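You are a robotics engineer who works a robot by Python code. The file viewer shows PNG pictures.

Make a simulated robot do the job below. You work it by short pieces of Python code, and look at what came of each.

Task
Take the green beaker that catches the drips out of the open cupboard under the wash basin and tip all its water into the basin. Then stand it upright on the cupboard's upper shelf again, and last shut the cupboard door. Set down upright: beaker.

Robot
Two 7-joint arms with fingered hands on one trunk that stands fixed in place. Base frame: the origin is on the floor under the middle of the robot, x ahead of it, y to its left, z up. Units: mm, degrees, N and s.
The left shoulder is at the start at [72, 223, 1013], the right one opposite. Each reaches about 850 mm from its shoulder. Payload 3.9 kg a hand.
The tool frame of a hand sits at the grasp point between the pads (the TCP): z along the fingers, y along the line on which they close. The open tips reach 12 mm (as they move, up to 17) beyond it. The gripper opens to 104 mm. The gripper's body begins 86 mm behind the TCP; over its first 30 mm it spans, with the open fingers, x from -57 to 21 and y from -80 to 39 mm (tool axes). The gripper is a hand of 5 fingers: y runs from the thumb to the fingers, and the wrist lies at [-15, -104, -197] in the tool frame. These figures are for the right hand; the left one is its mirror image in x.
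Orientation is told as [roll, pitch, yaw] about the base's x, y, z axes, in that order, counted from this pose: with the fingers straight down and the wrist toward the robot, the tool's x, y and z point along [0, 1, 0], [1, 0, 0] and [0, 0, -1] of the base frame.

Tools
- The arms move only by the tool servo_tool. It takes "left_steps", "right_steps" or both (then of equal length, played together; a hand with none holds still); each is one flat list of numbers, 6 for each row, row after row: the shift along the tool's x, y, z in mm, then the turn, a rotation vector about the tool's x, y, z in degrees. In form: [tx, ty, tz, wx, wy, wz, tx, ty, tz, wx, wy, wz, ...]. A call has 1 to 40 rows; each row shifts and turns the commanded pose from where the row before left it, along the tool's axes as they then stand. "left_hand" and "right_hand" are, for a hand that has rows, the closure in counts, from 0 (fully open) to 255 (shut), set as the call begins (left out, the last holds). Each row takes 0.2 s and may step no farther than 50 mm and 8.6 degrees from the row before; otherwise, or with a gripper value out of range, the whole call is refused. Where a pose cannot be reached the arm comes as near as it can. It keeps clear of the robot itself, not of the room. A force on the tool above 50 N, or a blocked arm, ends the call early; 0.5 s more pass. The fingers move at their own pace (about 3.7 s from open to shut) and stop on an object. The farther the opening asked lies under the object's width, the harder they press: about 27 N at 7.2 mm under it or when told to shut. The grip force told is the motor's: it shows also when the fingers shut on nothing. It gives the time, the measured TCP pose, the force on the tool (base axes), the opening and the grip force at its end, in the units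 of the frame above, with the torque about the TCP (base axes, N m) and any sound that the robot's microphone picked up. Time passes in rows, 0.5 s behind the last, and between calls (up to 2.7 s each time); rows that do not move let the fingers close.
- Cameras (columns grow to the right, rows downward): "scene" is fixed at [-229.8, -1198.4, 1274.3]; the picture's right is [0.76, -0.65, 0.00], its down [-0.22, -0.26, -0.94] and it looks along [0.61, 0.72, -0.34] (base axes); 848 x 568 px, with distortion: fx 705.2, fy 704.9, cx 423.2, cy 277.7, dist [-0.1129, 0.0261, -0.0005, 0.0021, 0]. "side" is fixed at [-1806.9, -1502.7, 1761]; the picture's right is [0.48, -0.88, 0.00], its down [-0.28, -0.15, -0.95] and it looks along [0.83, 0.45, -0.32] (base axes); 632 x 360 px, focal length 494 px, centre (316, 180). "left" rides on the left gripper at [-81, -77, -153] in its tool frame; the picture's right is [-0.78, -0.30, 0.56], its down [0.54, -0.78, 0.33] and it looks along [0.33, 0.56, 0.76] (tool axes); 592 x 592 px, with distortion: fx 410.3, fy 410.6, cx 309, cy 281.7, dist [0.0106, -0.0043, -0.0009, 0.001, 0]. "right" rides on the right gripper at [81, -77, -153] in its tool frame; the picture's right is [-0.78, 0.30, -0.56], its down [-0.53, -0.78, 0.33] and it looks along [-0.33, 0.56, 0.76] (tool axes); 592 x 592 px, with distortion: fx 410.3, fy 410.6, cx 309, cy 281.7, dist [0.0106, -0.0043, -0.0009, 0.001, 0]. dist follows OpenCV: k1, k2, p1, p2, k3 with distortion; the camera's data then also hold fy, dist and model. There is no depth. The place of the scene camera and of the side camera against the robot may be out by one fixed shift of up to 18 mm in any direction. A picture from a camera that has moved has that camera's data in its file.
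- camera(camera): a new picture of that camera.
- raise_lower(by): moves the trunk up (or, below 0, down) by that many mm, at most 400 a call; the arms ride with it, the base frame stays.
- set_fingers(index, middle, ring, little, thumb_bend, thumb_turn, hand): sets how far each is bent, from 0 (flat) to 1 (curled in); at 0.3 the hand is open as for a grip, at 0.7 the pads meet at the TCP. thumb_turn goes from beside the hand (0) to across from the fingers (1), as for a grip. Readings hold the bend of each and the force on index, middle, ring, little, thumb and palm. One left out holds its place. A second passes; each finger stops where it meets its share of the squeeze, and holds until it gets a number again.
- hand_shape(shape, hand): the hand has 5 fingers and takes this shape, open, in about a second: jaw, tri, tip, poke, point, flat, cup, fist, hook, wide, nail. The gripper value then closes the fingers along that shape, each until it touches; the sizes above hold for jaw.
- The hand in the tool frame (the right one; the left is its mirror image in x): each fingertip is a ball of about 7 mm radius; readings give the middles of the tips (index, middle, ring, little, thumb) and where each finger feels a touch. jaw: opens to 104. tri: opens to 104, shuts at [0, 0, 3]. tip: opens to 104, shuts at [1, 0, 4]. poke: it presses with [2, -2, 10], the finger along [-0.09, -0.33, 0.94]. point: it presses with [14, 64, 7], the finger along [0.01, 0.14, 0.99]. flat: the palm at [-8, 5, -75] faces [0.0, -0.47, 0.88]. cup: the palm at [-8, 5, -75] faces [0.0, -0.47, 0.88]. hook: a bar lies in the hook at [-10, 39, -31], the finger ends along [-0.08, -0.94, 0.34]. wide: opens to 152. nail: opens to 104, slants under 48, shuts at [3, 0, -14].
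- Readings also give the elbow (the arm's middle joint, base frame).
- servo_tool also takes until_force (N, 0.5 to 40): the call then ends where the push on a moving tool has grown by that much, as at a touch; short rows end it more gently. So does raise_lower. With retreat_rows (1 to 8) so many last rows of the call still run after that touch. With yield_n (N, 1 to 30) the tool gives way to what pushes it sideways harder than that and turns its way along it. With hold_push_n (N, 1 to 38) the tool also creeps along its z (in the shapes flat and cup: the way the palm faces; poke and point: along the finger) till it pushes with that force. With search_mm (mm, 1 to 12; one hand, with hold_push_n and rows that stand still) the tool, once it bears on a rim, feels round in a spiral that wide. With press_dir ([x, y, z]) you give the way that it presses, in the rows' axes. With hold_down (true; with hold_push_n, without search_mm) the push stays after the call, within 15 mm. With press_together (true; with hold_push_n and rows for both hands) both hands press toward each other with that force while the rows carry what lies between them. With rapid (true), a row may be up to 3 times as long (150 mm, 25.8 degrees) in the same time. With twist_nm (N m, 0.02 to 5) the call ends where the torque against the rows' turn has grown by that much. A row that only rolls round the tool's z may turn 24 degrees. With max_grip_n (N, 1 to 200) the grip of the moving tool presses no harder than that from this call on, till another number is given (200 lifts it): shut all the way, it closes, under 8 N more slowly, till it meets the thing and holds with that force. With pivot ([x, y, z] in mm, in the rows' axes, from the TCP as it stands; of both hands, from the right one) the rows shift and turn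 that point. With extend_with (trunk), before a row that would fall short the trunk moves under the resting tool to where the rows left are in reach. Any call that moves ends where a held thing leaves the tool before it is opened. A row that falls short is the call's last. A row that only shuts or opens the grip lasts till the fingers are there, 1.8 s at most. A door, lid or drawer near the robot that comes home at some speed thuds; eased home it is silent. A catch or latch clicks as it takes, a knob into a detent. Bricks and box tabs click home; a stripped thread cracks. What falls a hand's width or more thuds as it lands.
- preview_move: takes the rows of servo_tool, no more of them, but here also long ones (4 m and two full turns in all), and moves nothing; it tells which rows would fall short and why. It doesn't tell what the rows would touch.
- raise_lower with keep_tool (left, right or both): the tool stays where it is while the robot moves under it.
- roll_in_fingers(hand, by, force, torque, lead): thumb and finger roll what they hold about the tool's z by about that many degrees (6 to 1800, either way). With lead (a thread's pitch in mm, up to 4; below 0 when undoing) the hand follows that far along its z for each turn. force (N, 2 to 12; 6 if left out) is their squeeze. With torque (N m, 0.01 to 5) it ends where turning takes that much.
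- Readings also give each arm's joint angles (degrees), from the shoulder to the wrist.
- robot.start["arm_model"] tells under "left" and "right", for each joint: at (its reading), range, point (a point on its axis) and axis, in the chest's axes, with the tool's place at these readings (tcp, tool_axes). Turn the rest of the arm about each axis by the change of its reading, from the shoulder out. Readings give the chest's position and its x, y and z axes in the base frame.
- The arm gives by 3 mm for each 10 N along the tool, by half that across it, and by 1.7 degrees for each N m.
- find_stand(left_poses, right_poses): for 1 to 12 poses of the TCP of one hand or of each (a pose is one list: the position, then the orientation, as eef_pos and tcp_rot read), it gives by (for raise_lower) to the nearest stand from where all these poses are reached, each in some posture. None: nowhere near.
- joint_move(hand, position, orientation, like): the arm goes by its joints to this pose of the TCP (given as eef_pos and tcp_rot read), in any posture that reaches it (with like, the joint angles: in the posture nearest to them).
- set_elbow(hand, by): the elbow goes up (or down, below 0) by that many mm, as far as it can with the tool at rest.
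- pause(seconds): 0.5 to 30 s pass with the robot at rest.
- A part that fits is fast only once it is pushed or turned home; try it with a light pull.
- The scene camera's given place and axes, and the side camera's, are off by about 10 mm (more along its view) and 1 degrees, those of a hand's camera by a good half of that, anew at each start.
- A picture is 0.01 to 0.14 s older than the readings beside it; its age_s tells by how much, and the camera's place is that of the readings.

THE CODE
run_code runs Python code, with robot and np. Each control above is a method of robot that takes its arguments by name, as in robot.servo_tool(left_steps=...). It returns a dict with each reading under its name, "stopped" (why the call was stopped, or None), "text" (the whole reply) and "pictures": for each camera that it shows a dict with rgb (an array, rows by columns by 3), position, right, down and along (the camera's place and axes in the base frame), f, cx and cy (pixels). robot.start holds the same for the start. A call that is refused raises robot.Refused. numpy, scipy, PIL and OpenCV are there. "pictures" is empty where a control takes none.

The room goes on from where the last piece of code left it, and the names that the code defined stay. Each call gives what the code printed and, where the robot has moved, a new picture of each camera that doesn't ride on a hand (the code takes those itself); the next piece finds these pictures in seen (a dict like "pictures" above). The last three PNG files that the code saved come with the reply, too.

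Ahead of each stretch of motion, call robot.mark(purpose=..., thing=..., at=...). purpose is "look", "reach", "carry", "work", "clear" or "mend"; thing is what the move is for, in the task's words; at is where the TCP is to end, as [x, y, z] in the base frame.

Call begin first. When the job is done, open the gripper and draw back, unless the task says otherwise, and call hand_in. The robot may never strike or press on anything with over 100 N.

Request:
begin()

```text
The code runs in /workdir/runs/start0.
time_s: 0.0
left_eef_pos: [495.6, 12.3, 1156.9]
left_tcp_rot: [0.0, 0.2, 0.1]
left_force: [0.0, -0.1, -0.3]
left_torque: [0.02, 0.0, 0.04]
left_gripper_width: 103.5
left_grip_force: 0.1
left_shape: jaw
left_bend: [0.3, 0.3, 0.3, 0.3, 0.3, 0.97]
left_finger forces: [0.1, 0.1, 0.0, 0.0, 0.0, 0.0]
left_fingertips: [[-5.8, 57.6, 3.3], [11.6, 59.3, 3.3], [28.2, 60.1, 0.0], [43.3, 57.1, -18.3], [0.4, -59.2, 2.6]]
left_joint angles: [130.6, 11.1, -60.7, 80.9, 75.7, -115.3, 64.4]
left_elbow: [354.3, 270.5, 1175.1]
right_eef_pos: [382.7, -321.8, 1200.9]
right_tcp_rot: [0.1, 0.1, 0.0]
right_force: [0.3, -0.4, 0.0]
right_torque: [-0.04, -0.01, -0.02]
right_gripper_width: 103.8
right_grip_force: 0.0
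right_shape: jaw
right_bend: [0.3, 0.3, 0.3, 0.3, 0.3, 0.97]
right_finger forces: [0.1, 0.1, 0.0, 0.1, 0.0, 0.0]
right_fingertips: [[6.2, 57.1, 2.8], [-11.1, 58.9, 3.7], [-28.0, 59.1, -0.6], [-43.0, 57.1, -18.3], [-0.1, -59.3, 1.9]]
right_joint angles: [155.1, 59.3, -76.8, 95.9, -78.5, 115.2, -139.9]
right_elbow: [183.4, -495.7, 1159.7]
trunk travel left (down, up): [-142.0, 249.0]
chest position: [35.0, -1.9, 1021.1]
chest axes: [[0.9755, 0.0003, -0.2202], [0.0, 1.0, 0.0015], [0.2202, -0.0015, 0.9755]]
at 0 s; pictures: scene, side
```

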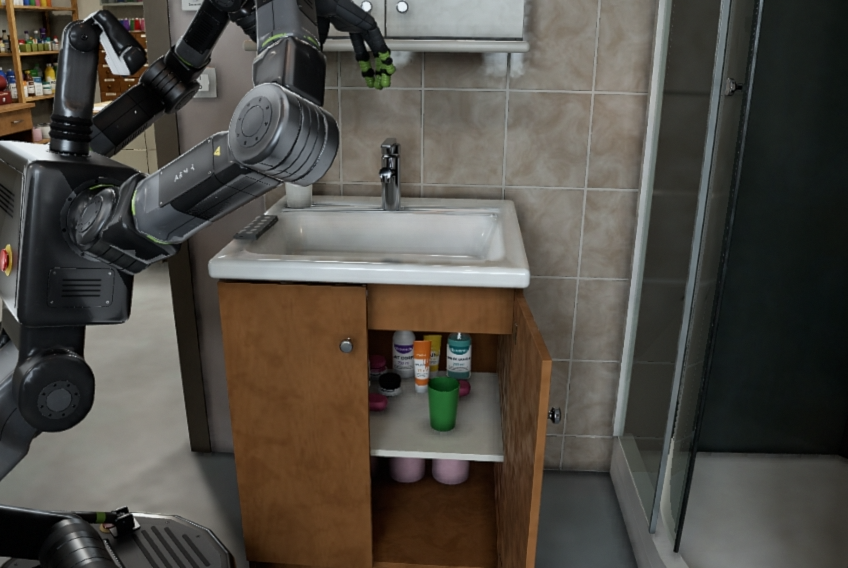

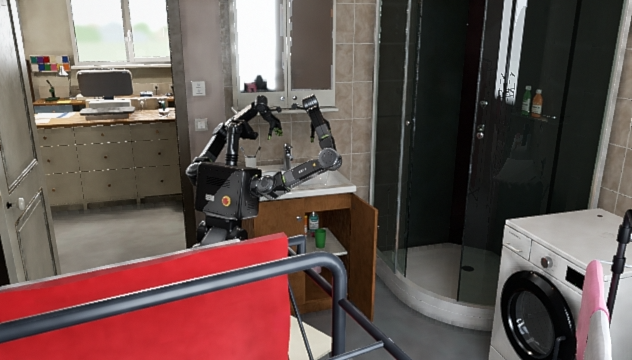

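```python
from PIL import Image
import cv2, json
print(robot.start.keys())
print(json.dumps(robot.start['arm_model']))
P={}
for c in ['scene','side','left','right']:
    r=robot.camera(camera=c)
    P[c]=r['pictures'][c]
    print(c,{k:v for k,v in P[c].items() if k!='rgb'})
def crop(p,box,s,name):
    im=Image.fromarray(np.array(p['rgb'],dtype=np.uint8)).crop(box)
    im=im.resize((int(im.width*s),int(im.height*s)),Image.BICUBIC); im.save(name)
crop(P['scene'],(340,260,580,568),4,'a.png')
crop(P['left'],(0,0,592,592),1.5,'b.png')
crop(P['right'],(0,0,592,592),1.5,'c.png')
```

```text
dict_keys(['stopped', 'text', 'time_s', 'left_eef_pos', 'left_tcp_rot', 'left_force', 'left_torque', 'left_gripper_width', 'left_grip_force', 'left_shape', 'left_bend', 'left_finger forces', 'left_fingertips', 'left_joint angles', 'left_elbow', 'right_eef_pos', 'right_tcp_rot', 'right_force', 'right_torque', 'right_gripper_width', 'right_grip_force', 'right_shape', 'right_bend', 'right_finger forces', 'right_fingertips', 'right_joint angles', 'right_elbow', 'trunk travel left (down, up)', 'chest position', 'chest axes', 'pictures', 'arm_model'])
{"left": {"at": [130.65, 11.1, -60.74, 80.88, 75.68, -115.25, 64.36], "range": [[-66.0, 170.0], [-23.0, 147.0], [-147.0, 147.0], [2.0, 144.0], [-164.0, 164.0], [-115.0, 115.0], [-172.0, 172.0]], "point": [[38.1, 155.1, 0.1], [38.2, 224.6, 0.0], [111.2, 243.6, 62.9], [277.9, 270.8, 219.4], [286.2, 198.6, 286.3], [271.4, 31.2, 404.9], [313.4, 31.2, 369.3]], "axis": [[-0.0003, -1.0, 0.0015], [-0.6528, 0.0013, 0.7576], [-0.7434, -0.1933, -0.6403], [0.6406, -0.4808, -0.5987], [0.0718, 0.8138, -0.5766], [-0.5822, -0.4352, -0.6867], [-0.7631, 0.0011, 0.6463]], "slides": [false, false, false, false, false, false, false], "tcp": [416.8, 15.9, 235.5], "tool_axes":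 [[-0.0009, 1.0, -0.0028], [0.9754, 0.0015, 0.2205], [0.2205, -0.0025, -0.9754]]}, "right": {"at": [155.13, 59.33, -76.84, 95.87, -78.45, 115.25, -139.87], "range": [[-66.0, 170.0], [-23.0, 147.0], [-147.0, 147.0], [2.0, 144.0], [-164.0, 164.0], [-115.0, 115.0], [-172.0, 172.0]], "point": [[38.0, -152.0, 0.6], [38.0, -221.5, 0.7], [59.0, -306.0, 46.3], [110.8, -493.1, 169.9], [127.1, -452.7, 258.6], [152.2, -332.8, 423.8], [194.1, -332.8, 388.2]], "axis": [[-0.0003, -1.0, 0.0015], [0.908, -0.0009, -0.419], [0.2135, -0.8595, 0.4645], [-0.9662, -0.1155, 0.2303], [0.1217, 0.5833, 0.8031], [-0.4159, 0.7646, -0.4923], [0.7632, -0.0009, -0.6461]], "slides": [false, false, false, false, false, false, false], "tcp": [297.6, -318.0, 254.4], "tool_axes": [[0.0007, 1.0, -0.0005], [0.9753, -0.0005, 0.2207], [0.2207, -0.0007, -0.9753]]}}
scene {'position': array([ -229.8, -1198.4,  1274.3]), 'right': array([ 0.7609, -0.6488,  0.    ]), 'down': array([-0.2177, -0.2553, -0.942 ]), 'along': array([ 0.6112,  0.7168, -0.3355]), 'f': 705.2, 'cx': 423.2, 'cy': 277.7, 'fy': 704.9, 'dist': array([-0.1129,  0.0261, -0.0005,  0.0021,  0.    ]), 'model': 'radial', 'age_s': 0.044}
side {'position': array([-1806.9, -1502.7,  1761. ]), 'right': array([ 0.4769, -0.8789,  0.    ]), 'down': array([-0.2782, -0.1509, -0.9486]), 'along': array([ 0.8338,  0.4524, -0.3165]), 'f': 494.5, 'cx': 316.0, 'cy': 180.0, 'age_s': 0.032}
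left {'position': array([ 420.2,  -69. , 1310.9]), 'right': array([-0.2964, -0.7769, -0.5556]), 'down': array([-0.778 ,  0.5337, -0.3314]), 'along': array([ 0.554 ,  0.3341, -0.7626]), 'f': 410.3, 'cx': 309.0, 'cy': 281.7, 'fy': 410.6, 'dist': array([ 0.0106, -0.0043, -0.0009,  0.001 ,  0.    ]), 'model': 'radial', 'age_s': 0.033}
right {'position': array([ 308. , -241. , 1354.2]), 'right': array([ 0.2954, -0.7781,  0.5544]), 'down': array([-0.7778, -0.5328, -0.3335]), 'along': array([ 0.5548, -0.3326, -0.7625]), 'f': 410.3, 'cx': 309.0, 'cy': 281.7, 'fy': 410.6, 'dist': array([ 0.0106, -0.0043, -0.0009,  0.001 ,  0.    ]), 'model': 'radial', 'age_s': 0.036}
at 0 s; pictures: a.png, b.png, c.png
```

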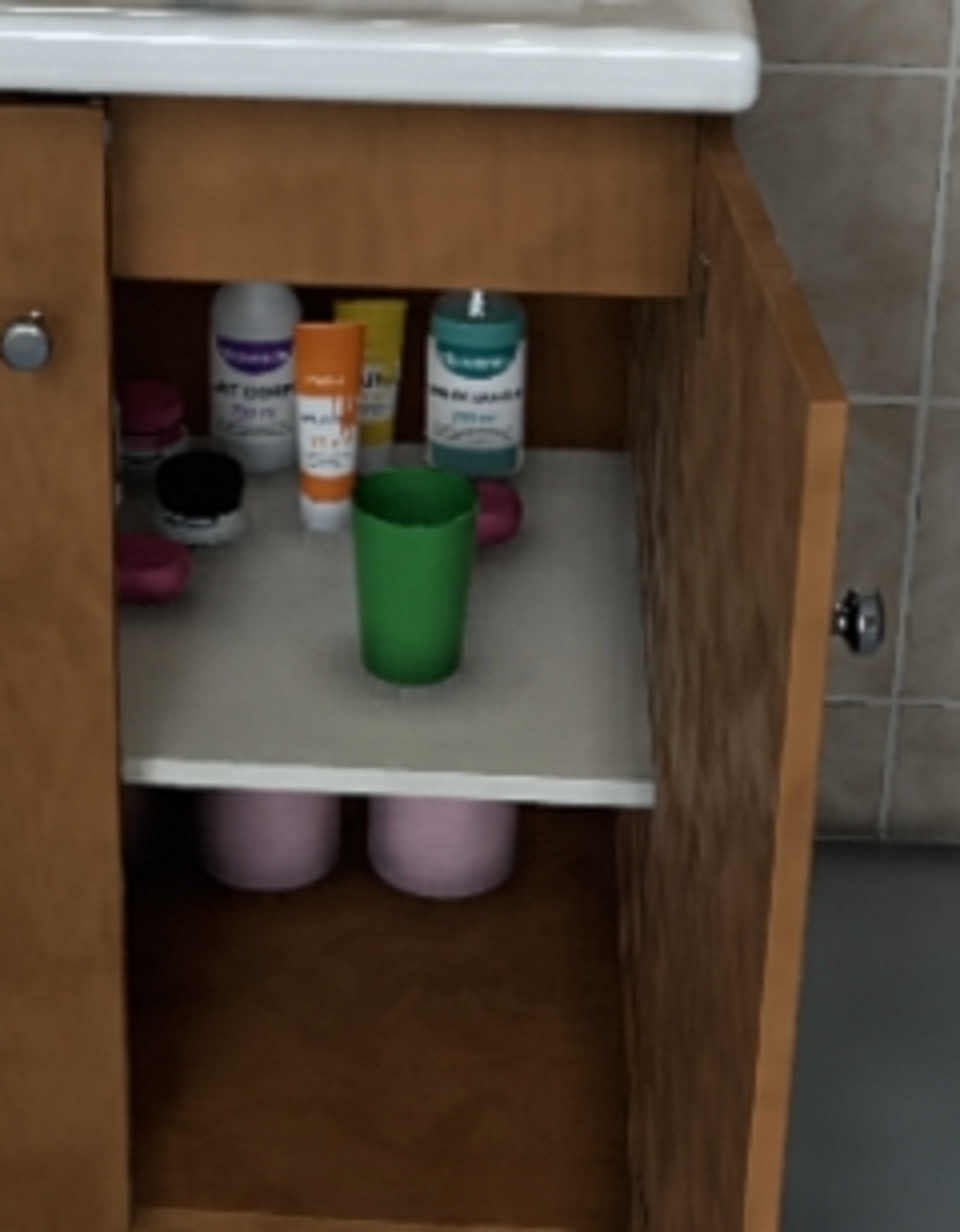

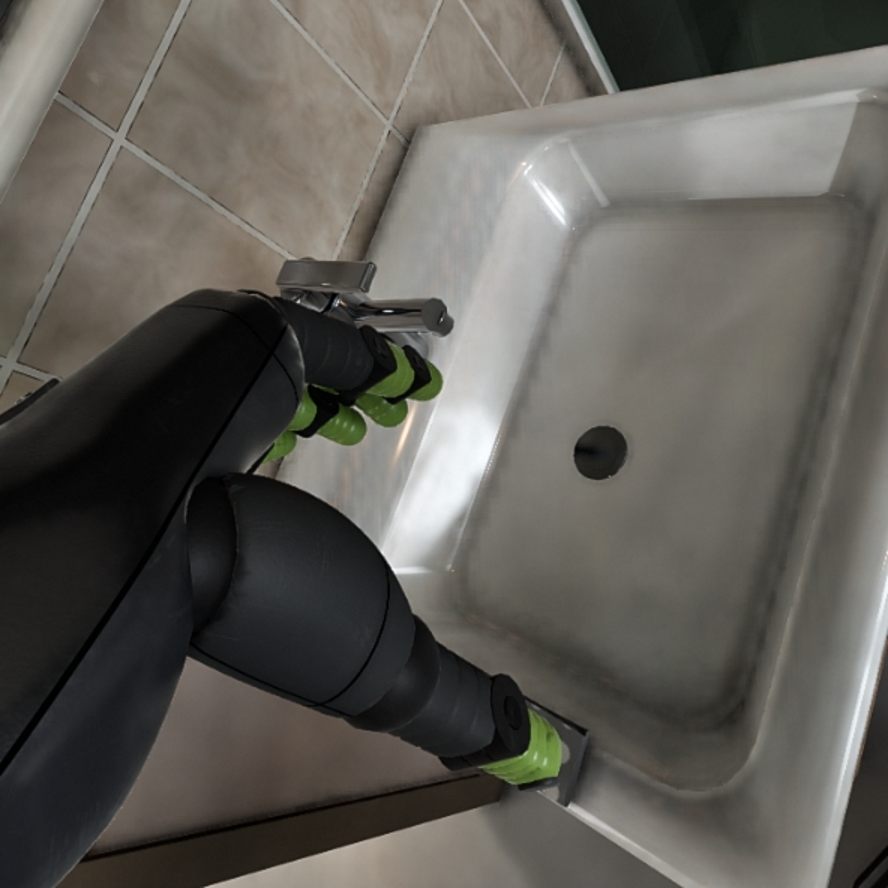

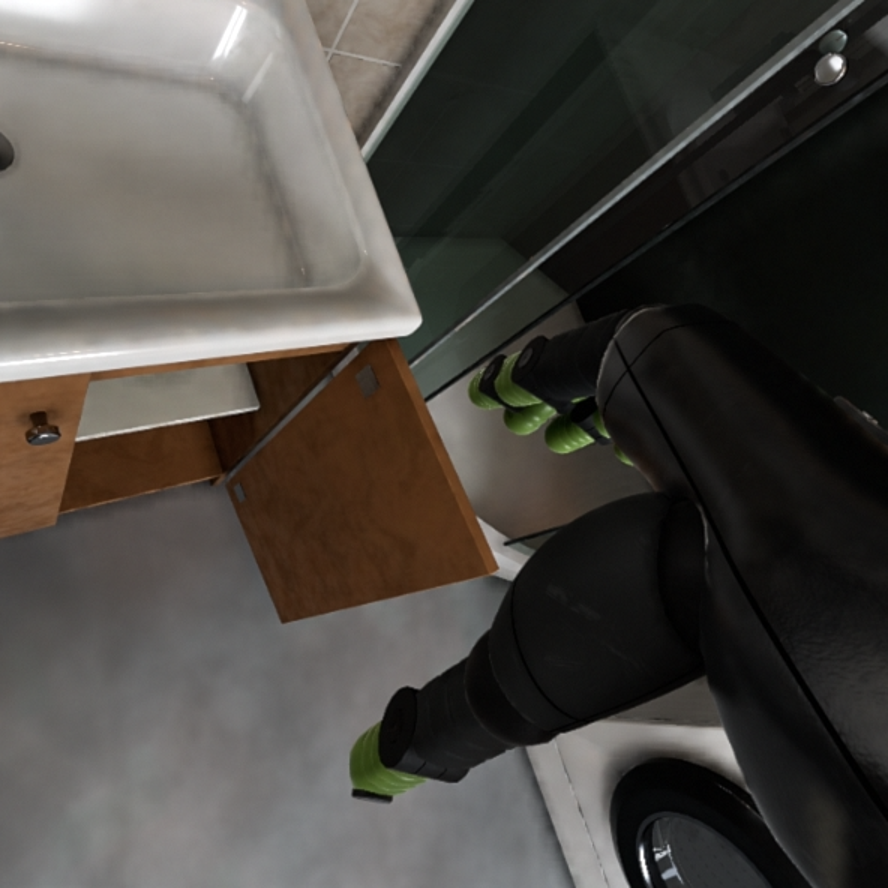

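```python
from PIL import ImageDraw
def K(p): return np.array([[p['f'],0,p['cx']],[0,p.get('fy',p['f']),p['cy']],[0,0,1.]])
def D(p): return np.array(p.get('dist',np.zeros(5)),float)
def Rc(p): return np.array([p['right'],p['down'],p['along']],float).T
def ray(p,uv):
    x=cv2.undistortPoints(np.array([[uv]],float),K(p),D(p))[0,0]
    d=Rc(p)@np.array([x[0],x[1],1]); return np.array(p['position'],float),d/np.linalg.norm(d)
def proj(p,X):
    X=np.atleast_2d(np.array(X,float)); Xc=(X-p['position'])@Rc(p)
    return cv2.projectPoints(Xc,np.zeros(3),np.zeros(3),K(p),D(p))[0][:,0]
def tri(*obs):
    A=np.zeros((3,3));b=np.zeros(3);L=[]
    for p,uv in obs:
        o,d=ray(p,uv);M=np.eye(3)-np.outer(d,d);A+=M;b+=M@o;L.append((M,o))
    X=np.linalg.solve(A,b)
    return X.round(1),[round(float(np.linalg.norm(M@(X-o))),1) for M,o in L]
def onz(p,uv,z):
    o,d=ray(p,uv);return o+d*(z-o[2])/d[2]
def gcrop(p,box,s,name,step=20,pts=None,gain=1.0,lines=None):
    a=np.array(p['rgb'],float)
    if gain!=1: a=255*(a/255)**(1/gain)
    im=Image.fromarray(a.clip(0,255).astype(np.uint8)).crop(box)
    im=im.resize((int(im.width*s),int(im.height*s)),Image.BICUBIC)
    d=ImageDraw.Draw(im)
    f=lambda u,v:((u+.5-box[0])*s,(v+.5-box[1])*s)
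    if step:
      for u in range((box[0]//step+1)*step,box[2],step):
        d.text((f(u,0)[0]-8,2),str(u),fill=(255,255,0))
        for v in range((box[1]//step+1)*step,box[3],step):
            x,y=f(u,v); d.line([x-2,y,x+2,y],fill=(0,255,255)); d.line([x,y-2,x,y+2],fill=(0,255,255))
      for v in range((box[1]//step+1)*step,box[3],step): d.text((2,f(0,v)[1]-5),str(v),fill=(255,255,0))
    if pts is not None:
        for u,v in pts:
            x,y=f(u,v); d.ellipse([x-1.5,y-1.5,x+1.5,y+1.5],fill=(255,0,0))
    if lines is not None:
        for l in lines: d.line([f(u,v) for u,v in l],fill=(255,0,0))
    im.save(name)
gcrop(P['scene'],(190,120,590,568),3,'a.png',gain=1.3)
gcrop(P['side'],(230,130,400,330),6,'b.png',step=10,gain=1.4)
gcrop(P['right'],(0,150,360,440),3.5,'c.png',gain=1.3)
```

```text
at 0 s; pictures: a.png, b.png, c.png
```

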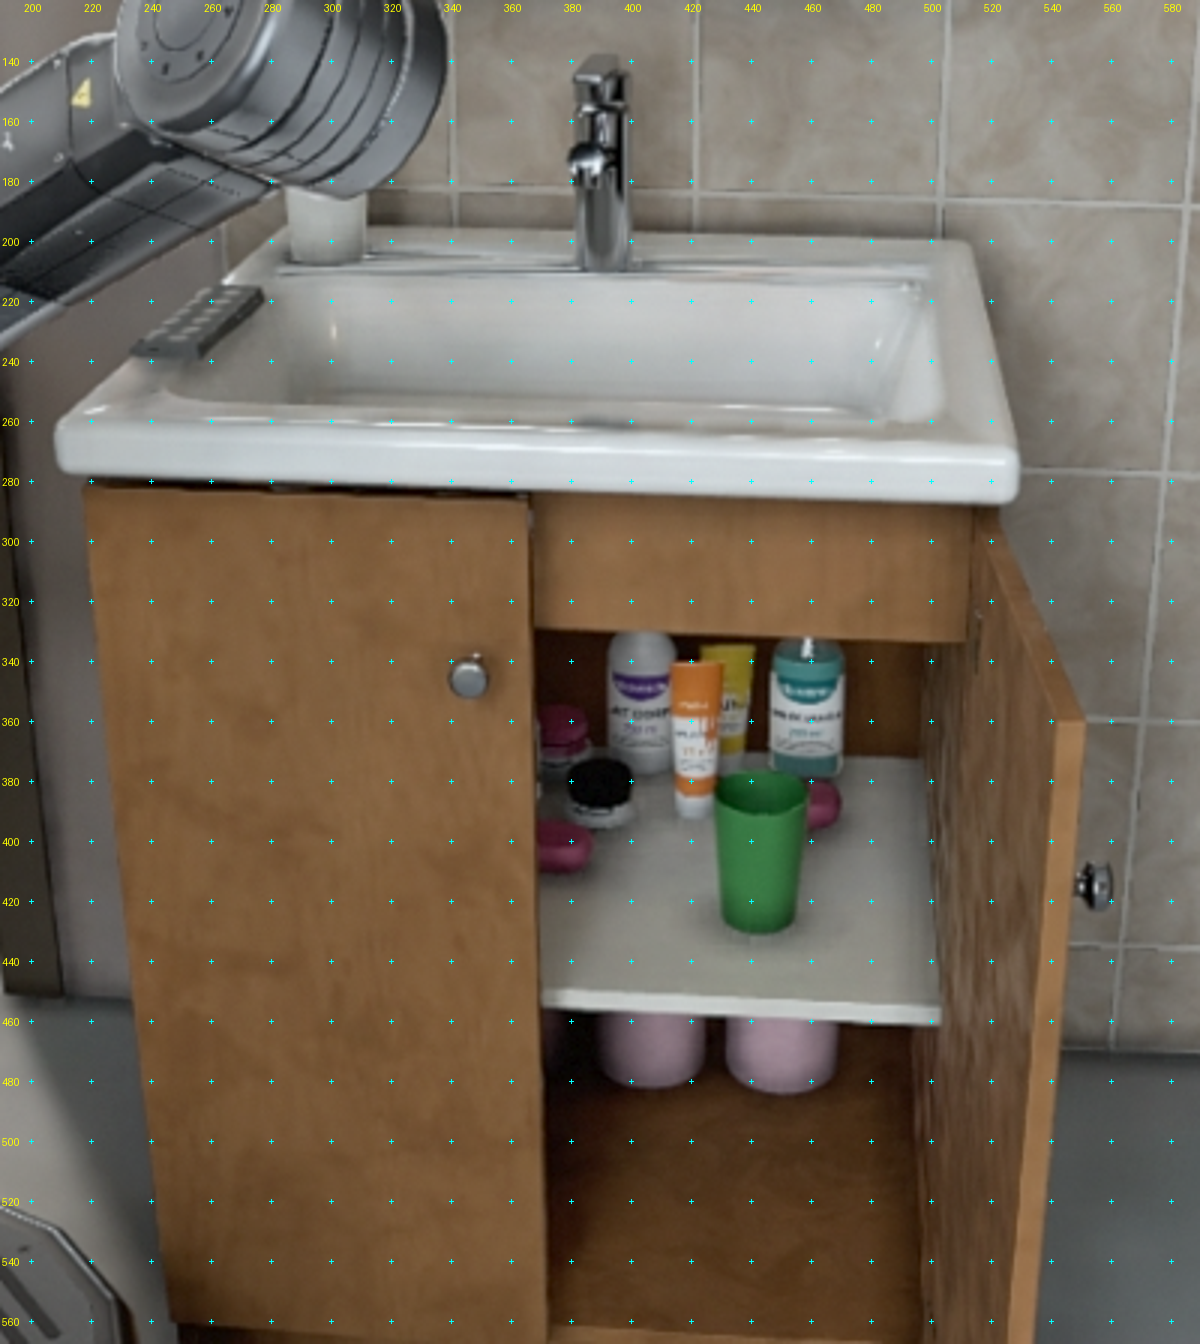

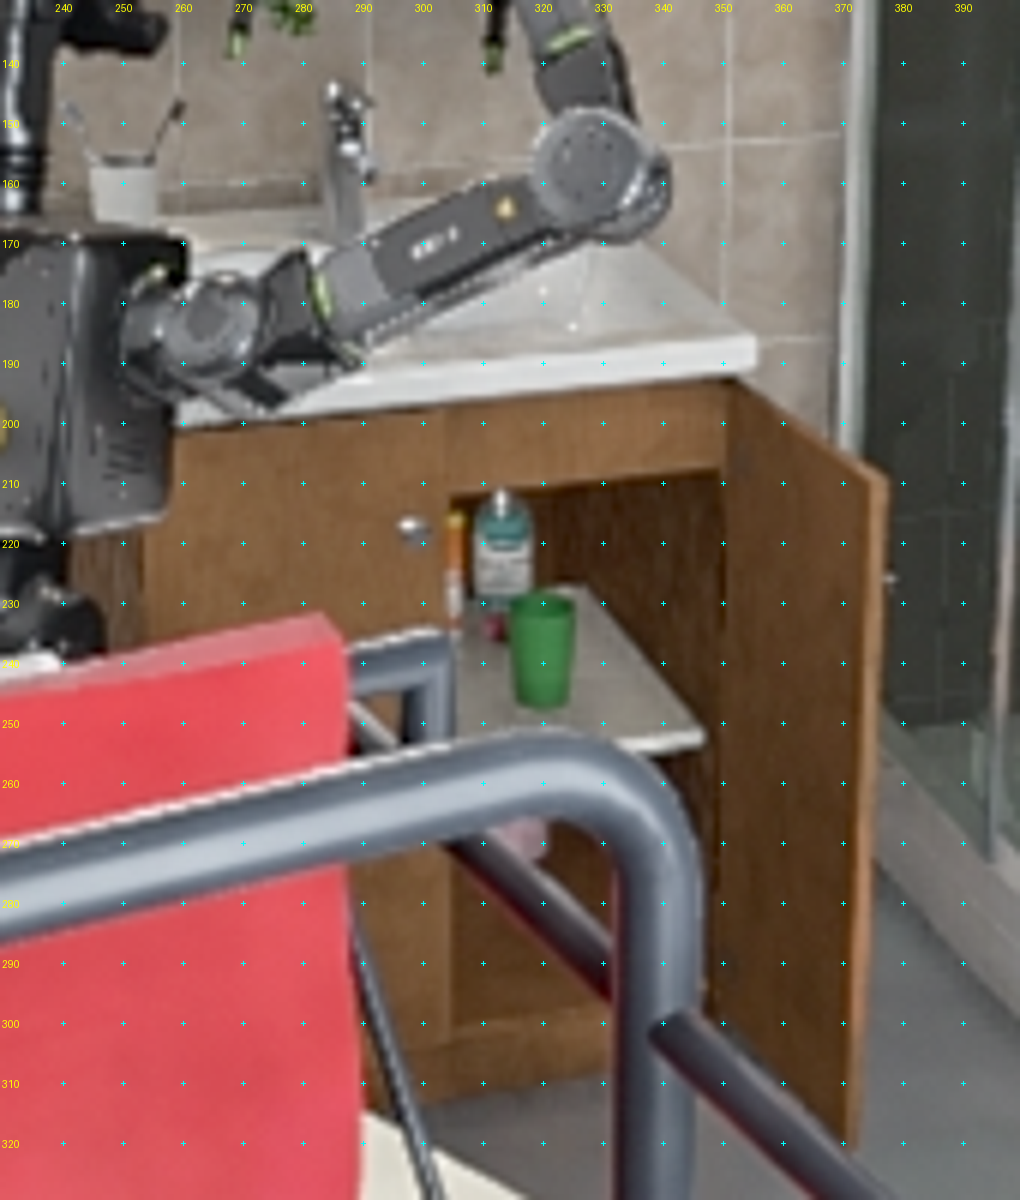

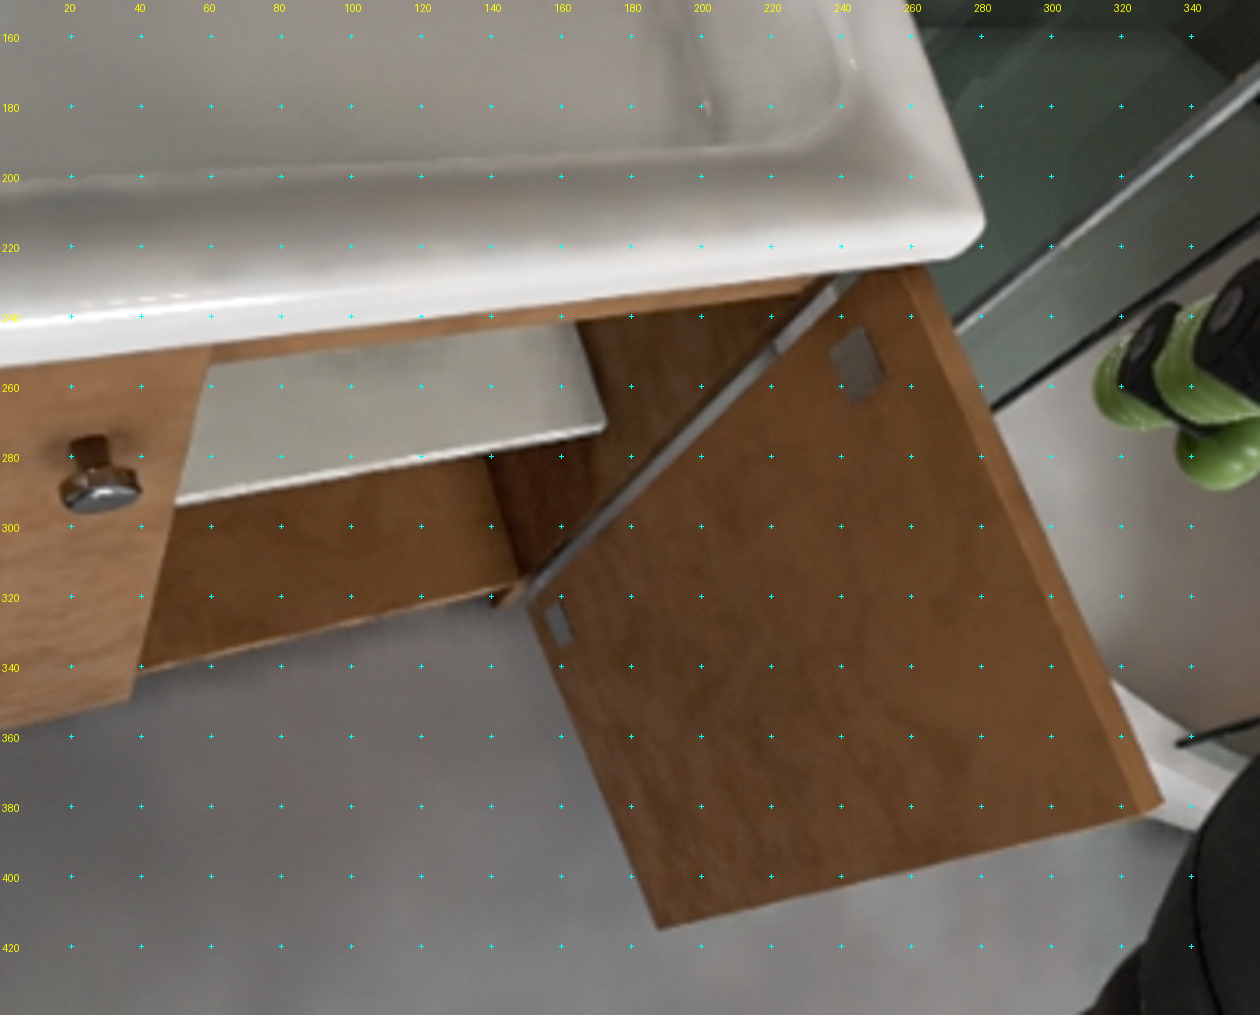

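```python
S,Sd,L0,R0=P['scene'],P['side'],P['left'],P['right']
pts={
'door top outer':[(S,(551,359.5)),(Sd,(377.5,209.5)),(R0,(332.5,378.5))],
'door top inner':[(S,(542,360)),(Sd,(374.5,210)),(R0,(324,383))],
'door bot inner':[(Sd,(370,321)),(R0,(187.5,415))],
'shelf fr top':[(S,(503,455.5)),(Sd,(346.5,251)),(R0,(172.5,270))],
'knobL':[(S,(346,346)),(Sd,(298.7,218)),(R0,(29,292))],
'basin corner':[(S,(528,272)),(Sd,(355.5,186)),(R0,(280,212))],
'apron corner':[(S,(511.5,333.5)),(Sd,(349.3,207.5)),(R0,(231,233))],
'beaker top':[(S,(443,383.5)),(Sd,(319.7,230))],
'beaker bot':[(S,(442,424)),(Sd,(319.7,245.5))],
'basin back right':[(S,(512,200)),(L0,(278,85))],
'drain':[(L0,(400,302)),(R0,(-6,100))],
'tap tip':[(S,(384,174)),(L0,(295,212))],
'Ldoor bot':[(Sd,(304.5,303)),(R0,(37,349.5))],
}
T={}
for k,v in pts.items():
    T[k]=tri(*v)[0]
    print(k,tri(*v), tri(v[0],v[2]) if len(v)==3 else '', tri(v[0],v[1]) if len(v)==3 else '')
```

```text
door top outer (array([ 571.4, -589.2,  772.8]), [20.8, 24.2, 16.1]) (array([ 567.4, -581.4,  793.9]), [9.7, 9.7]) (array([ 532.7, -604.3,  784.9]), [20.2, 20.2])
door top inner (array([ 559.2, -578. ,  771.1]), [19.5, 23.1, 14.0]) (array([ 555.7, -571.2,  791.5]), [7.6, 7.6]) (array([ 531.8, -587.7,  778.6]), [19.8, 19.8])
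door bot inner (array([ 577.2, -584.9,   32.1]), [8.7, 8.7])  
shelf fr top (array([ 806.7, -295.8,  344.1]), [25.6, 22.8, 17.1]) (array([ 793. , -295.3,  375.3]), [14.7, 14.7]) (array([ 762.4, -316.1,  366.6]), [21.4, 21.4])
knobL (array([ 500.6, -125.5,  650.8]), [22.7, 21.1, 11.9]) (array([ 495.1, -126.8,  673.7]), [11.7, 11.7]) (array([ 463.7, -153.2,  668.9]), [18.6, 18.6])
basin corner (array([ 765.1, -368. ,  816.2]), [21.3, 27.3, 18.4]) (array([ 754.9, -364.4,  839.7]), [10.5, 10.5]) (array([ 690.8, -408. ,  838. ]), [19.3, 19.3])
apron corner (array([ 771.7, -330.3,  670.1]), [23.9, 28.0, 21.9]) (array([ 759.6, -330.1,  699.3]), [13.9, 13.9]) (array([ 717.6, -355.5,  687.3]), [22.0, 22.0])
beaker top (array([ 730.6, -145.8,  488.3]), [20.9, 20.9])  
beaker bot (array([ 734.9, -141.6,  377.2]), [21.4, 21.4])  
basin back right (array([1156.9,   45. ,  853.3]), [18.4, 18.4])  
drain (array([701.1,  49.2, 746.1]), [0.8, 0.8])  
tap tip (array([749.2,  69.1, 966.4]), [15.4, 15.4])  
Ldoor bot (array([ 566.9, -133.3,   21.3]), [1.7, 1.7])
at 0 s; pictures: none, as the robot has not moved
```

```python
from scipy.spatial.transform import Rotation as Rot
Rb=np.array([[0,1,0],[1,0,0],[0,0,-1.]]).T
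def Rof(rpy): return Rot.from_euler('xyz',rpy,degrees=True).as_matrix()@Rb
def rpyof(R): return Rot.from_matrix(R@Rb.T).as_euler('xyz',degrees=True)
st=robot.start
tips={h:np.array(st[h+'_eef_pos'])+np.array(st[h+'_fingertips'])@Rof(st[h+'_tcp_rot']).T for h in ['left','right']}
allp=np.vstack([tips['left'],tips['right'],st['right_elbow'],st['left_elbow']])
print(proj(S,allp).round(1),proj(Sd,allp).round(1))
gcrop(S,(280,0,440,120),7,'a.png',step=10,pts=proj(S,allp),gain=1.4)
gcrop(Sd,(240,85,350,175),10,'b.png',step=10,pts=proj(Sd,allp),gain=1.4)
gcrop(R0,(200,200,460,560),3,'c.png',pts=proj(R0,tips['right']),gain=1.3)
```

```text
[[329.4  93.9]
 [325.3  93.3]
 [321.1  91.1]
 [315.5  81.6]
 [275.8  97.1]
 [381.9  81.9]
 [389.8  83. ]
 [396.8  80.7]
 [402.   69. ]
 [319.4  85.5]
 [298.8 135.7]
 [180.8  82.6]] [[281.  126.4]
 [278.6 126.1]
 [276.3 125.2]
 [273.7 121.9]
 [268.9 130.1]
 [321.4 128.4]
 [324.5 128.9]
 [327.4 128.4]
 [329.8 125.4]
 [311.7 132.7]
 [329.8 151. ]
 [222.4 124.5]]
at 0 s; pictures: a.png, b.png, c.png
```

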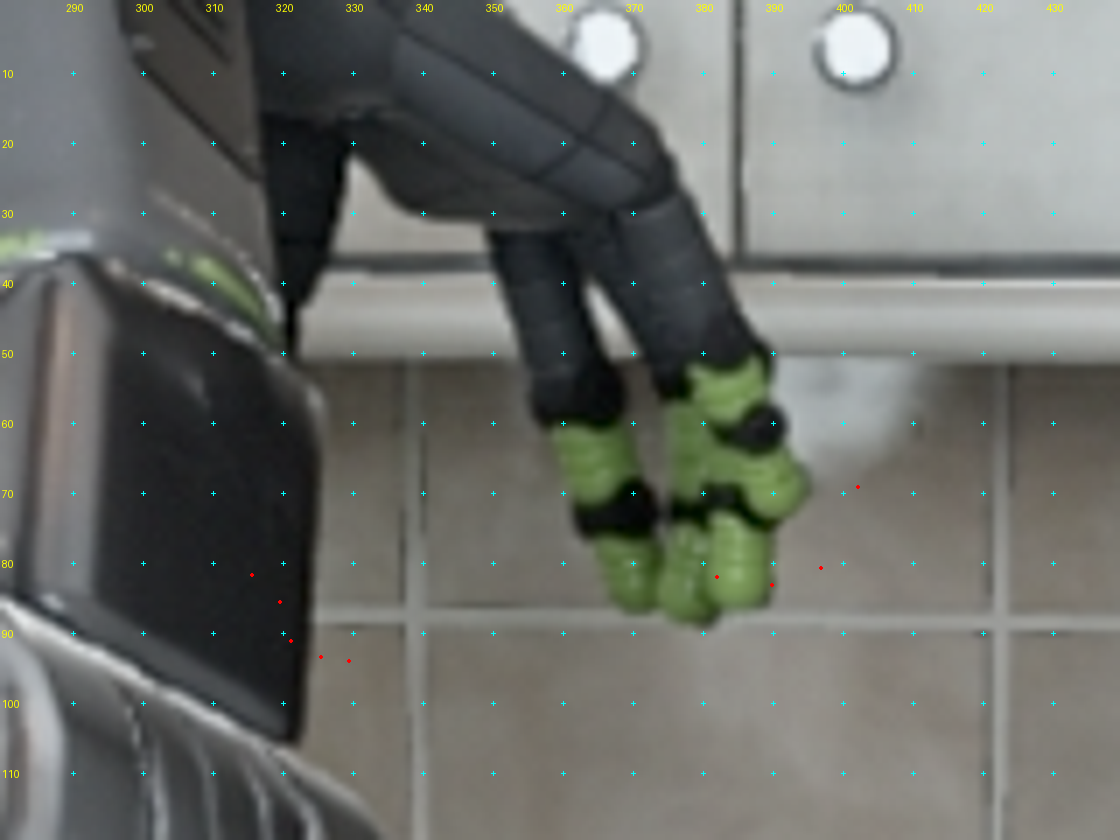

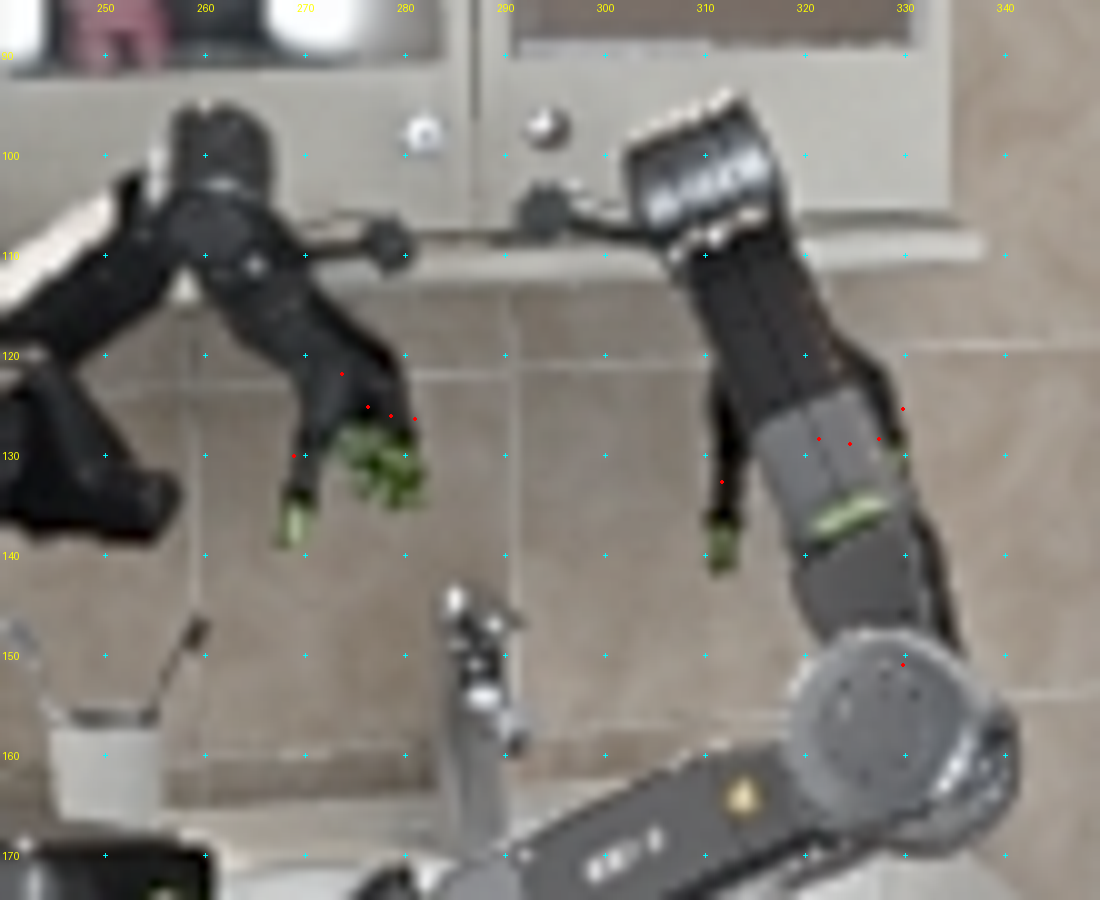

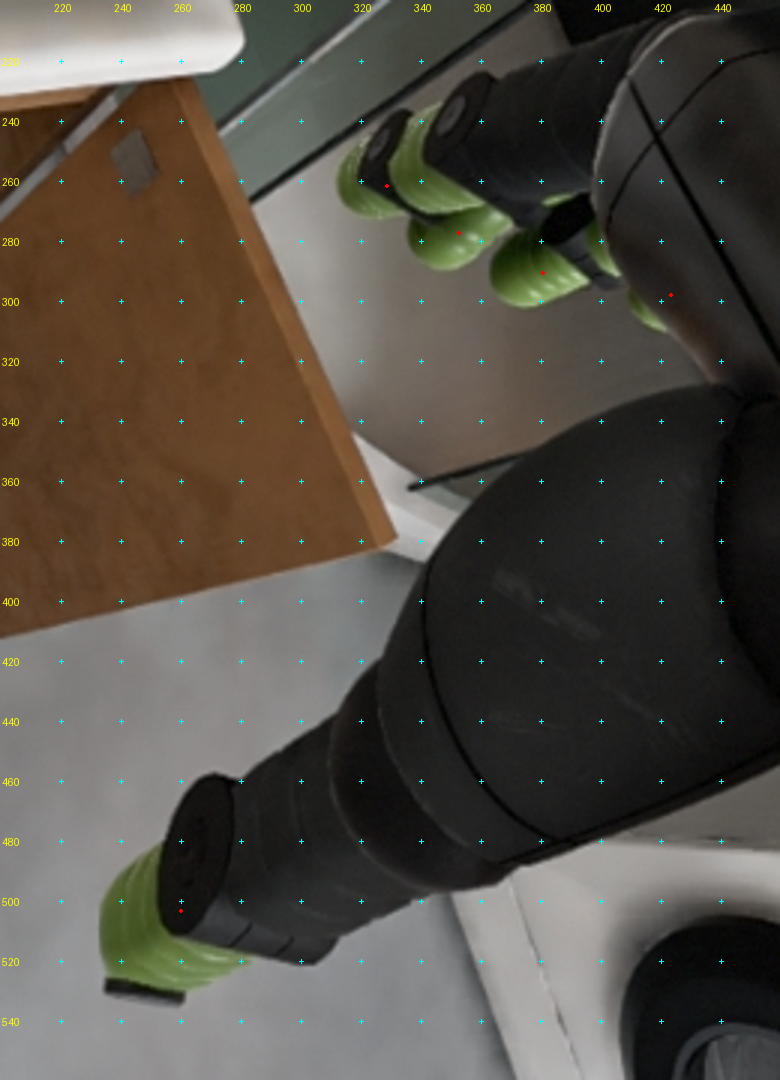

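```python
from scipy.optimize import least_squares
for k in P: P[k]['name']=k
init=dict(x0=540,y0=-140,psi=50,t=17,W=300,Wi=284,zb=60,zt=790,vs=20,zs=370,va=0,za=700,vb=480,zf=80,
 du=330,dv=-310,du2=315,dv2=-310,ku=-40,kv=-45,kz=680,bu=130,bv=140,bzt=480,bW=320,bV=-30,bZ=840,bVb=500,tu=0,tv=300,tz=960,dru=0,drv=250,drz=740,wv=510,g1u=300,g1z=880,g2z=1100,g2u=100,k2u=350,k2v=-270)
OBS=[] # (pic,uv,expr,sigma)
def ob(p,uv,e,s=1.0):
    e=list(e)
    for i,x in enumerate(e):
        if isinstance(x,tuple):
            n='f%d'%len(init); init[n]=x[0]; e[i]=n
    OBS.append((p,np.array(uv,float),[compile(str(x),'','eval') for x in e],s))
ob(S,(217.7,282.5),('-W','-t','zt'));ob(S,(365.3,286.3),('-1.5','-t','zt'));ob(S,(246.3,560),('-W','-t','zb'));ob(S,(371.5,560),('-1.5','-t',(80,)))
ob(Sd,(304.5,303),('-1.5','-t','zb'));ob(Sd,(304.3,214),('-1.5','-t',(680,)));ob(Sd,(253.5,220),('-W','-t',(680,)))
ob(R0,(37,349.5),('-1.5','-t','zb'));ob(R0,(60,248.5),('-1.5','-t',(780,)));ob(R0,(0,358),((-80,),'-t','zb'))
ob(S,(503,455.5),('Wi','vs','zs'));ob(S,(371,449.5),((0,),'vs','zs'));ob(R0,(172.5,270),('Wi','vs','zs'));ob(R0,(50,291.3),((0,),'vs','zs'));ob(Sd,(346.5,251),('Wi','vs','zs'))
ob(R0,(164,241.5),('Wi',(100,),'zs'))
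ob(S,(496.5,372.5),('Wi','vb','zs'));ob(Sd,(326.5,227),('Wi','vb','zs'))
ob(S,(511.5,333.5),('Wi','va','za'));ob(S,(368,329),((0,),'va','za'));ob(R0,(231,233),('Wi','va','za'),2);ob(R0,(60,253.5),((0,),'va','za'));ob(Sd,(349.3,207.5),('Wi','va','za'));ob(Sd,(305,212),((0,),'va','za'))
for p,uv in pts['door top outer']: ob(p,uv,('du','dv','zt'))
for p,uv in pts['door top inner']: ob(p,uv,('du2','dv2','zt'))
for p,uv in pts['door bot inner']: ob(p,uv,('du2','dv2','zb'),1.5)
ob(S,(526,560),('du2','dv2',(300,)))
for p,uv in pts['knobL']: ob(p,uv,('ku','kv','kz'))
for p,uv in pts['beaker top']: ob(p,uv,('bu','bv','bzt'))
for p,uv in pts['beaker bot']: ob(p,uv,('bu','bv','zs'))
for p,uv in pts['basin corner']: ob(p,uv,('bW','bV','bZ'),2.5)
ob(S,(209,261),('-bW','bV','bZ'),2.5)
for p,uv in pts['basin back right']: ob(p,uv,('bW','bVb','bZ'),2.5)
for p,uv in pts['tap tip']: ob(p,uv,('tu','tv','tz'),2.5)
for p,uv in pts['drain']: ob(p,uv,('dru','drv','drz'),3)
# tile crossings on the wall
ob(S,(503.3,186),('g1u','wv','g1z'));ob(S,(421.3,184),('g2u','wv','g1z'));ob(S,(422.5,88.5),('g2u','wv','g2z'))
ob(L0,(260,83),('g1u','wv','g1z'),1.5);ob(L0,(79.5,93),('g2u','wv','g2z'),1.5)
ob(S,(559,415),('k2u','k2v','kz'),1.5)
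FIX=[(S,(370.7,83),tips['right'][0],1),(S,(378.3,84.3),tips['right'][1],1),(S,(385,82.3),tips['right'][2],1),(S,(390.5,69.5),tips['right'][3],1),
(Sd,(311.6,140.5),tips['right'][4],.7),(Sd,(268.5,138),tips['left'][4],.7),(Sd,(280.7,134),tips['left'][0],1),
(R0,(347.5,277.5),tips['right'][1],3),(R0,(375,290),tips['right'][2],3),(R0,(323.5,260.5),tips['right'][0],3)]
cams=['scene','side','left','right']
def corr(p,c):
    q=dict(p); R=Rc(p); U,_,Vt=np.linalg.svd(R); R=U@Vt
    q['position']=np.array(p['position'])+R@c[:3]
    R=R@Rot.from_rotvec(c[3:],degrees=True).as_matrix()
    q['right'],q['down'],q['along']=R.T; return q
def cabR(psi):
    a=np.radians(psi); return np.array([[np.sin(a),-np.cos(a),0],[np.cos(a),np.sin(a),0],[0,0,1]]).T
def solve(show=True):
    global M,CC,RC,OC
    names=list(init)
    def res(x):
        cc={c:x[6*i:6*i+6] for i,c in enumerate(cams)}
        m=dict(zip(names,x[24:])); R=cabR(m['psi']); o=np.array([m['x0'],m['y0'],0]); r=[]
        cache={}
        def cp(p):
            if id(p) not in cache: cache[id(p)]=corr(p,cc[p['name']])
            return cache[id(p)]
        for p,uv,e,s in OBS:
            X=o+R@np.array([eval(k,{'np':np},m) for k in e]); r+=list((proj(cp(p),X)[0]-uv)/s)
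        for p,uv,X,s in FIX: r+=list((proj(cp(p),X)[0]-uv)/s)
        for c in cams:
            r+=list(cc[c]/(np.array([11,11,15,.7,.7,.7]) if c in('scene','side') else np.array([4,4,5,.45,.45,.45])))
        r+=[(m['t']-18)/1.5,m['va']/1.]
        return np.array(r)
    sol=least_squares(res,np.r_[np.zeros(24),[init[n] for n in names]],loss='soft_l1',f_scale=2,x_scale='jac')
    sd=np.sqrt(np.diag(np.linalg.pinv(sol.jac.T@sol.jac)))
    M=dict(zip(names,sol.x[24:])); CC={c:sol.x[6*i:6*i+6] for i,c in enumerate(cams)}
    RC=cabR(M['psi']);OC=np.array([M['x0'],M['y0'],0])
    if show:
        print({c:CC[c].round(2) for c in cams})
        print(', '.join('%s %.1f(%.1f)'%(n,M[n],s) for n,s in zip(names,sd[24:]) if not(n[0]=='f' and n[1:].isdigit())))
        r=res(sol.x); print('rms',np.sqrt((r**2).mean()),[(i//2,round(r[i],1)) for i in range(len(r)) if abs(r[i])>2])
solve()
c2b=lambda X: OC+np.array(X,float)@RC.T
b2c=lambda X: (np.array(X,float)-OC)@RC
cal=lambda p: corr(p,CC[p['name']])
print(c2b([M['bu'],M['bv'],M['zs']]))
print(b2c([0,0,0]),b2c([72,-223,1013]))
```

```text
code5:65: RuntimeWarning: invalid value encountered in sqrt
  sd=np.sqrt(np.diag(np.linalg.pinv(sol.jac.T@sol.jac)))
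{'scene': array([ 2.22,  5.23,  3.45,  0.43,  0.9 , -0.29]), 'side': array([ 0.36, -4.22, -0.21,  0.81,  0.01, -0.03]), 'left': array([ 0.76,  0.79,  3.67, -0.44,  0.13, -0.05]), 'right': array([ 3.08, -1.08,  1.38, -0.35, -0.04, -0.05])}
x0 564.1(3.0), y0 -133.0(3.0), psi 45.1(0.4), t 17.9(1.4), W 302.7(2.9), Wi 291.5(2.6), zb 91.2(8.3), zt 793.5(3.2), vs 42.5(2.9), zs 380.9(6.8), va -0.0(1.0), za 696.7(4.1), vb 452.8(8.8), zf -453.5(nan), du 331.2(3.1), dv -317.8(3.8), du2 315.7(2.8), dv2 -319.3(3.6), ku -39.8(1.4), kv -44.8(2.6), kz 677.0(4.5), bu 150.8(2.4), bv 166.8(6.3), bzt 491.0(6.7), bW 314.2(3.8), bV -28.8(5.6), bZ 841.2(4.6), bVb 570.4(14.4), tu 1.3(4.2), tv 285.8(10.8), tz 961.2(6.8), dru -29.3(5.5), drv 232.5(23.8), drz 729.3(32.8), wv 575.3(15.1), g1u 291.6(4.5), g1z 880.1(5.1), g2z 1135.1(3.5), g2u 68.9(3.5), k2u 355.5(3.8), k2v -284.5(7.5)
rms 0.35378461798123795 []
[ 788.55409469 -121.18706143  380.93791799]
[-493.66735866 -303.57437278    0.        ] [-285.331018  -410.8542365 1013.       ]
at 0 s; pictures: none, as the robot has not moved
```

```python
AM=st['arm_model']['right']
def chestT(r): return np.array(r['chest position'],float),np.array(r['chest axes'],float).T
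def fk(q,ch,am=AM):
    R=np.eye(3);t=np.zeros(3);pts=[];axs=[]
    for i in range(7):
        a=np.array(am['axis'][i]);a=a/np.linalg.norm(a);p=np.array(am['point'][i])
        pts.append(R@p+t);axs.append(R@a)
        Ri=cv2.Rodrigues(a*np.radians(q[i]-am['at'][i]))[0]
        t=t+R@(p-Ri@p);R=R@Ri
    tcp=R@np.array(am['tcp'])+t;Rt=R@np.array(am['tool_axes']).T
    c,C=ch
    return c+C@tcp,C@Rt,c+np.array(pts)@C.T,np.array(axs)@C.T
print(fk(st['right_joint angles'],chestT(st))[:3])
def Rgrasp(az,tilt):
    # az: azimuth of tool z in base frame, tilt: fingers down by so much, tool x up
    a,t=np.radians([az,tilt]); z=np.array([np.cos(a)*np.cos(t),np.sin(a)*np.cos(t),-np.sin(t)]); y=np.array([np.sin(a),-np.cos(a),0]); return np.array([np.cross(y,z),y,z]).T
B=c2b([M['bu'],M['bv'],M['zs']+70])
for az in (45,55,65,75):
  for tilt in (0,10,20,30):
    R=Rgrasp(az,tilt);p=B+R[:,2]*12
    w=p+R@[-15,-104,-197]
    r=robot.find_stand(right_poses=[list(p)+list(rpyof(R))])
    print(az,tilt,b2c(w).round(),r['text'][:200].replace('\n',' | '))
```

```text
(array([ 381.5589672, -319.9178136, 1203.3533264]), array([[-3.53814653e-04,  1.00000176e+00,  1.84518069e-03],
       [ 1.00000149e+00,  3.88317822e-04,  4.02091673e-05],
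       [ 6.81843527e-05,  1.84483702e-03, -1.00000310e+00]]), array([[  72.20112   , -153.8895    , 1013.0897    ],
       [  72.22313542, -223.38965   , 1013.08298984],
       [ 102.79751643, -307.92550678, 1052.83396463],
       [ 180.64938859, -495.12697346, 1161.76187922],
       [ 216.03687148, -454.77051469, 1244.73811767],
       [ 276.77802761, -334.95669942, 1400.47229786],
       [ 309.87003592, -334.89477562, 1356.56152022]]))
45 0 [ 46. -18. 436.] by: None
45 10 [ 46. -18. 468.] by: None
45 20 [ 46. -12. 500.] by: None
45 30 [ 46.  -1. 530.] by: -100.0
55 0 [ 80. -33. 436.] by: None
55 10 [ 80. -33. 468.] by: None
55 20 [ 79. -27. 500.] by: None
55 30 [ 77. -16. 530.] by: -100.0
65 0 [116. -43. 436.] by: None
65 10 [116. -42. 468.] by: None
65 20 [114. -37. 500.] by: None
65 30 [110. -26. 530.] by: None
75 0 [153. -45. 436.] by: None
75 10 [153. -45. 468.] by: None
75 20 [150. -40. 500.] by: None
75 30 [144. -30. 530.] by: None
at 0 s; pictures: scene, side
```

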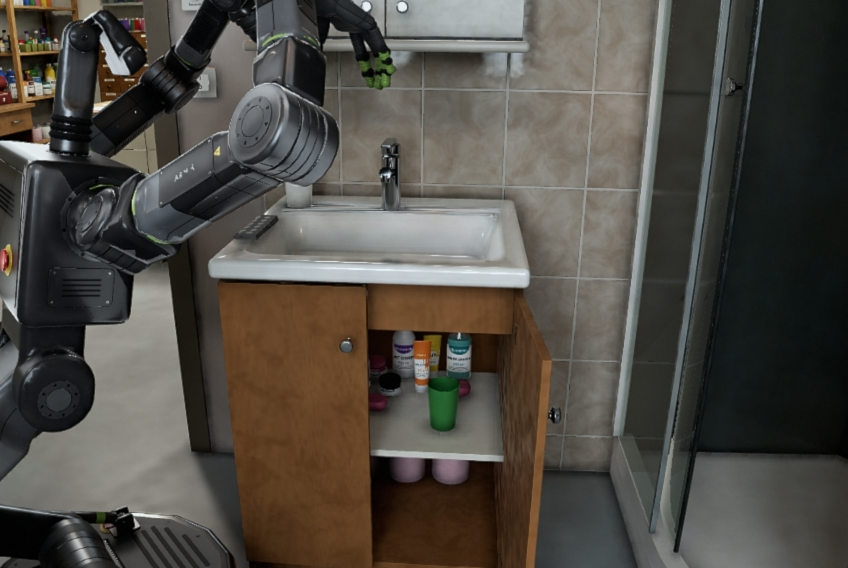

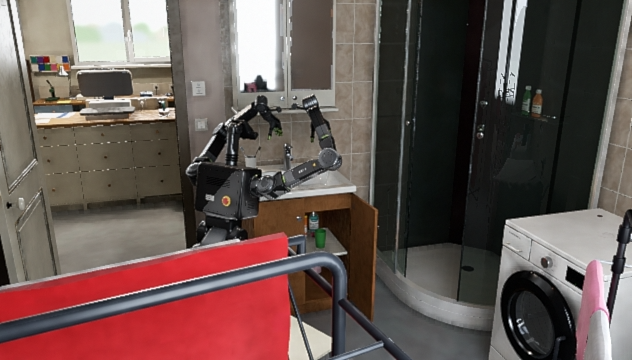

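```python
import time
t0=time.time()
def stand(p,R):
    return robot.find_stand(right_poses=[[float(x) for x in list(p)+list(rpyof(R))]])['by']
S0=np.array([72.2,-223.4,1013.1])
WR=np.array([-15,-104.4,-197.3])
def probe(el,az,d):
    a,e=np.radians([az,el]); n=np.array([np.cos(a)*np.cos(e),np.sin(a)*np.cos(e),-np.sin(e)])
    R=Rgrasp(az,el)@Rot.from_euler('x',37,degrees=True).as_matrix()
    w=S0+n*d
    return stand(w-R@WR,R)
for el in (0,40,65):
    print(el,[(d,probe(el,0,d)) for d in range(600,800,15)],round(time.time()-t0))
```

```text
0 [(600, -100.0), (615, -100.0), (630, -100.0), (645, None), (660, None), (675, None), (690, None), (705, None), (720, None), (735, None), (750, None), (765, None), (780, None), (795, None)] 3
40 [(600, -100.0), (615, -100.0), (630, -100.0), (645, -100.0), (660, -100.0), (675, -100.0), (690, -100.0), (705, -100.0), (720, -100.0), (735, None), (750, None), (765, None), (780, None), (795, None)] 5
65 [(600, -100.0), (615, -100.0), (630, -100.0), (645, -100.0), (660, -100.0), (675, -100.0), (690, -100.0), (705, -100.0), (720, -100.0), (735, -100.0), (750, None), (765, None), (780, None), (795, None)] 7
at 0 s; pictures: scene, side
```

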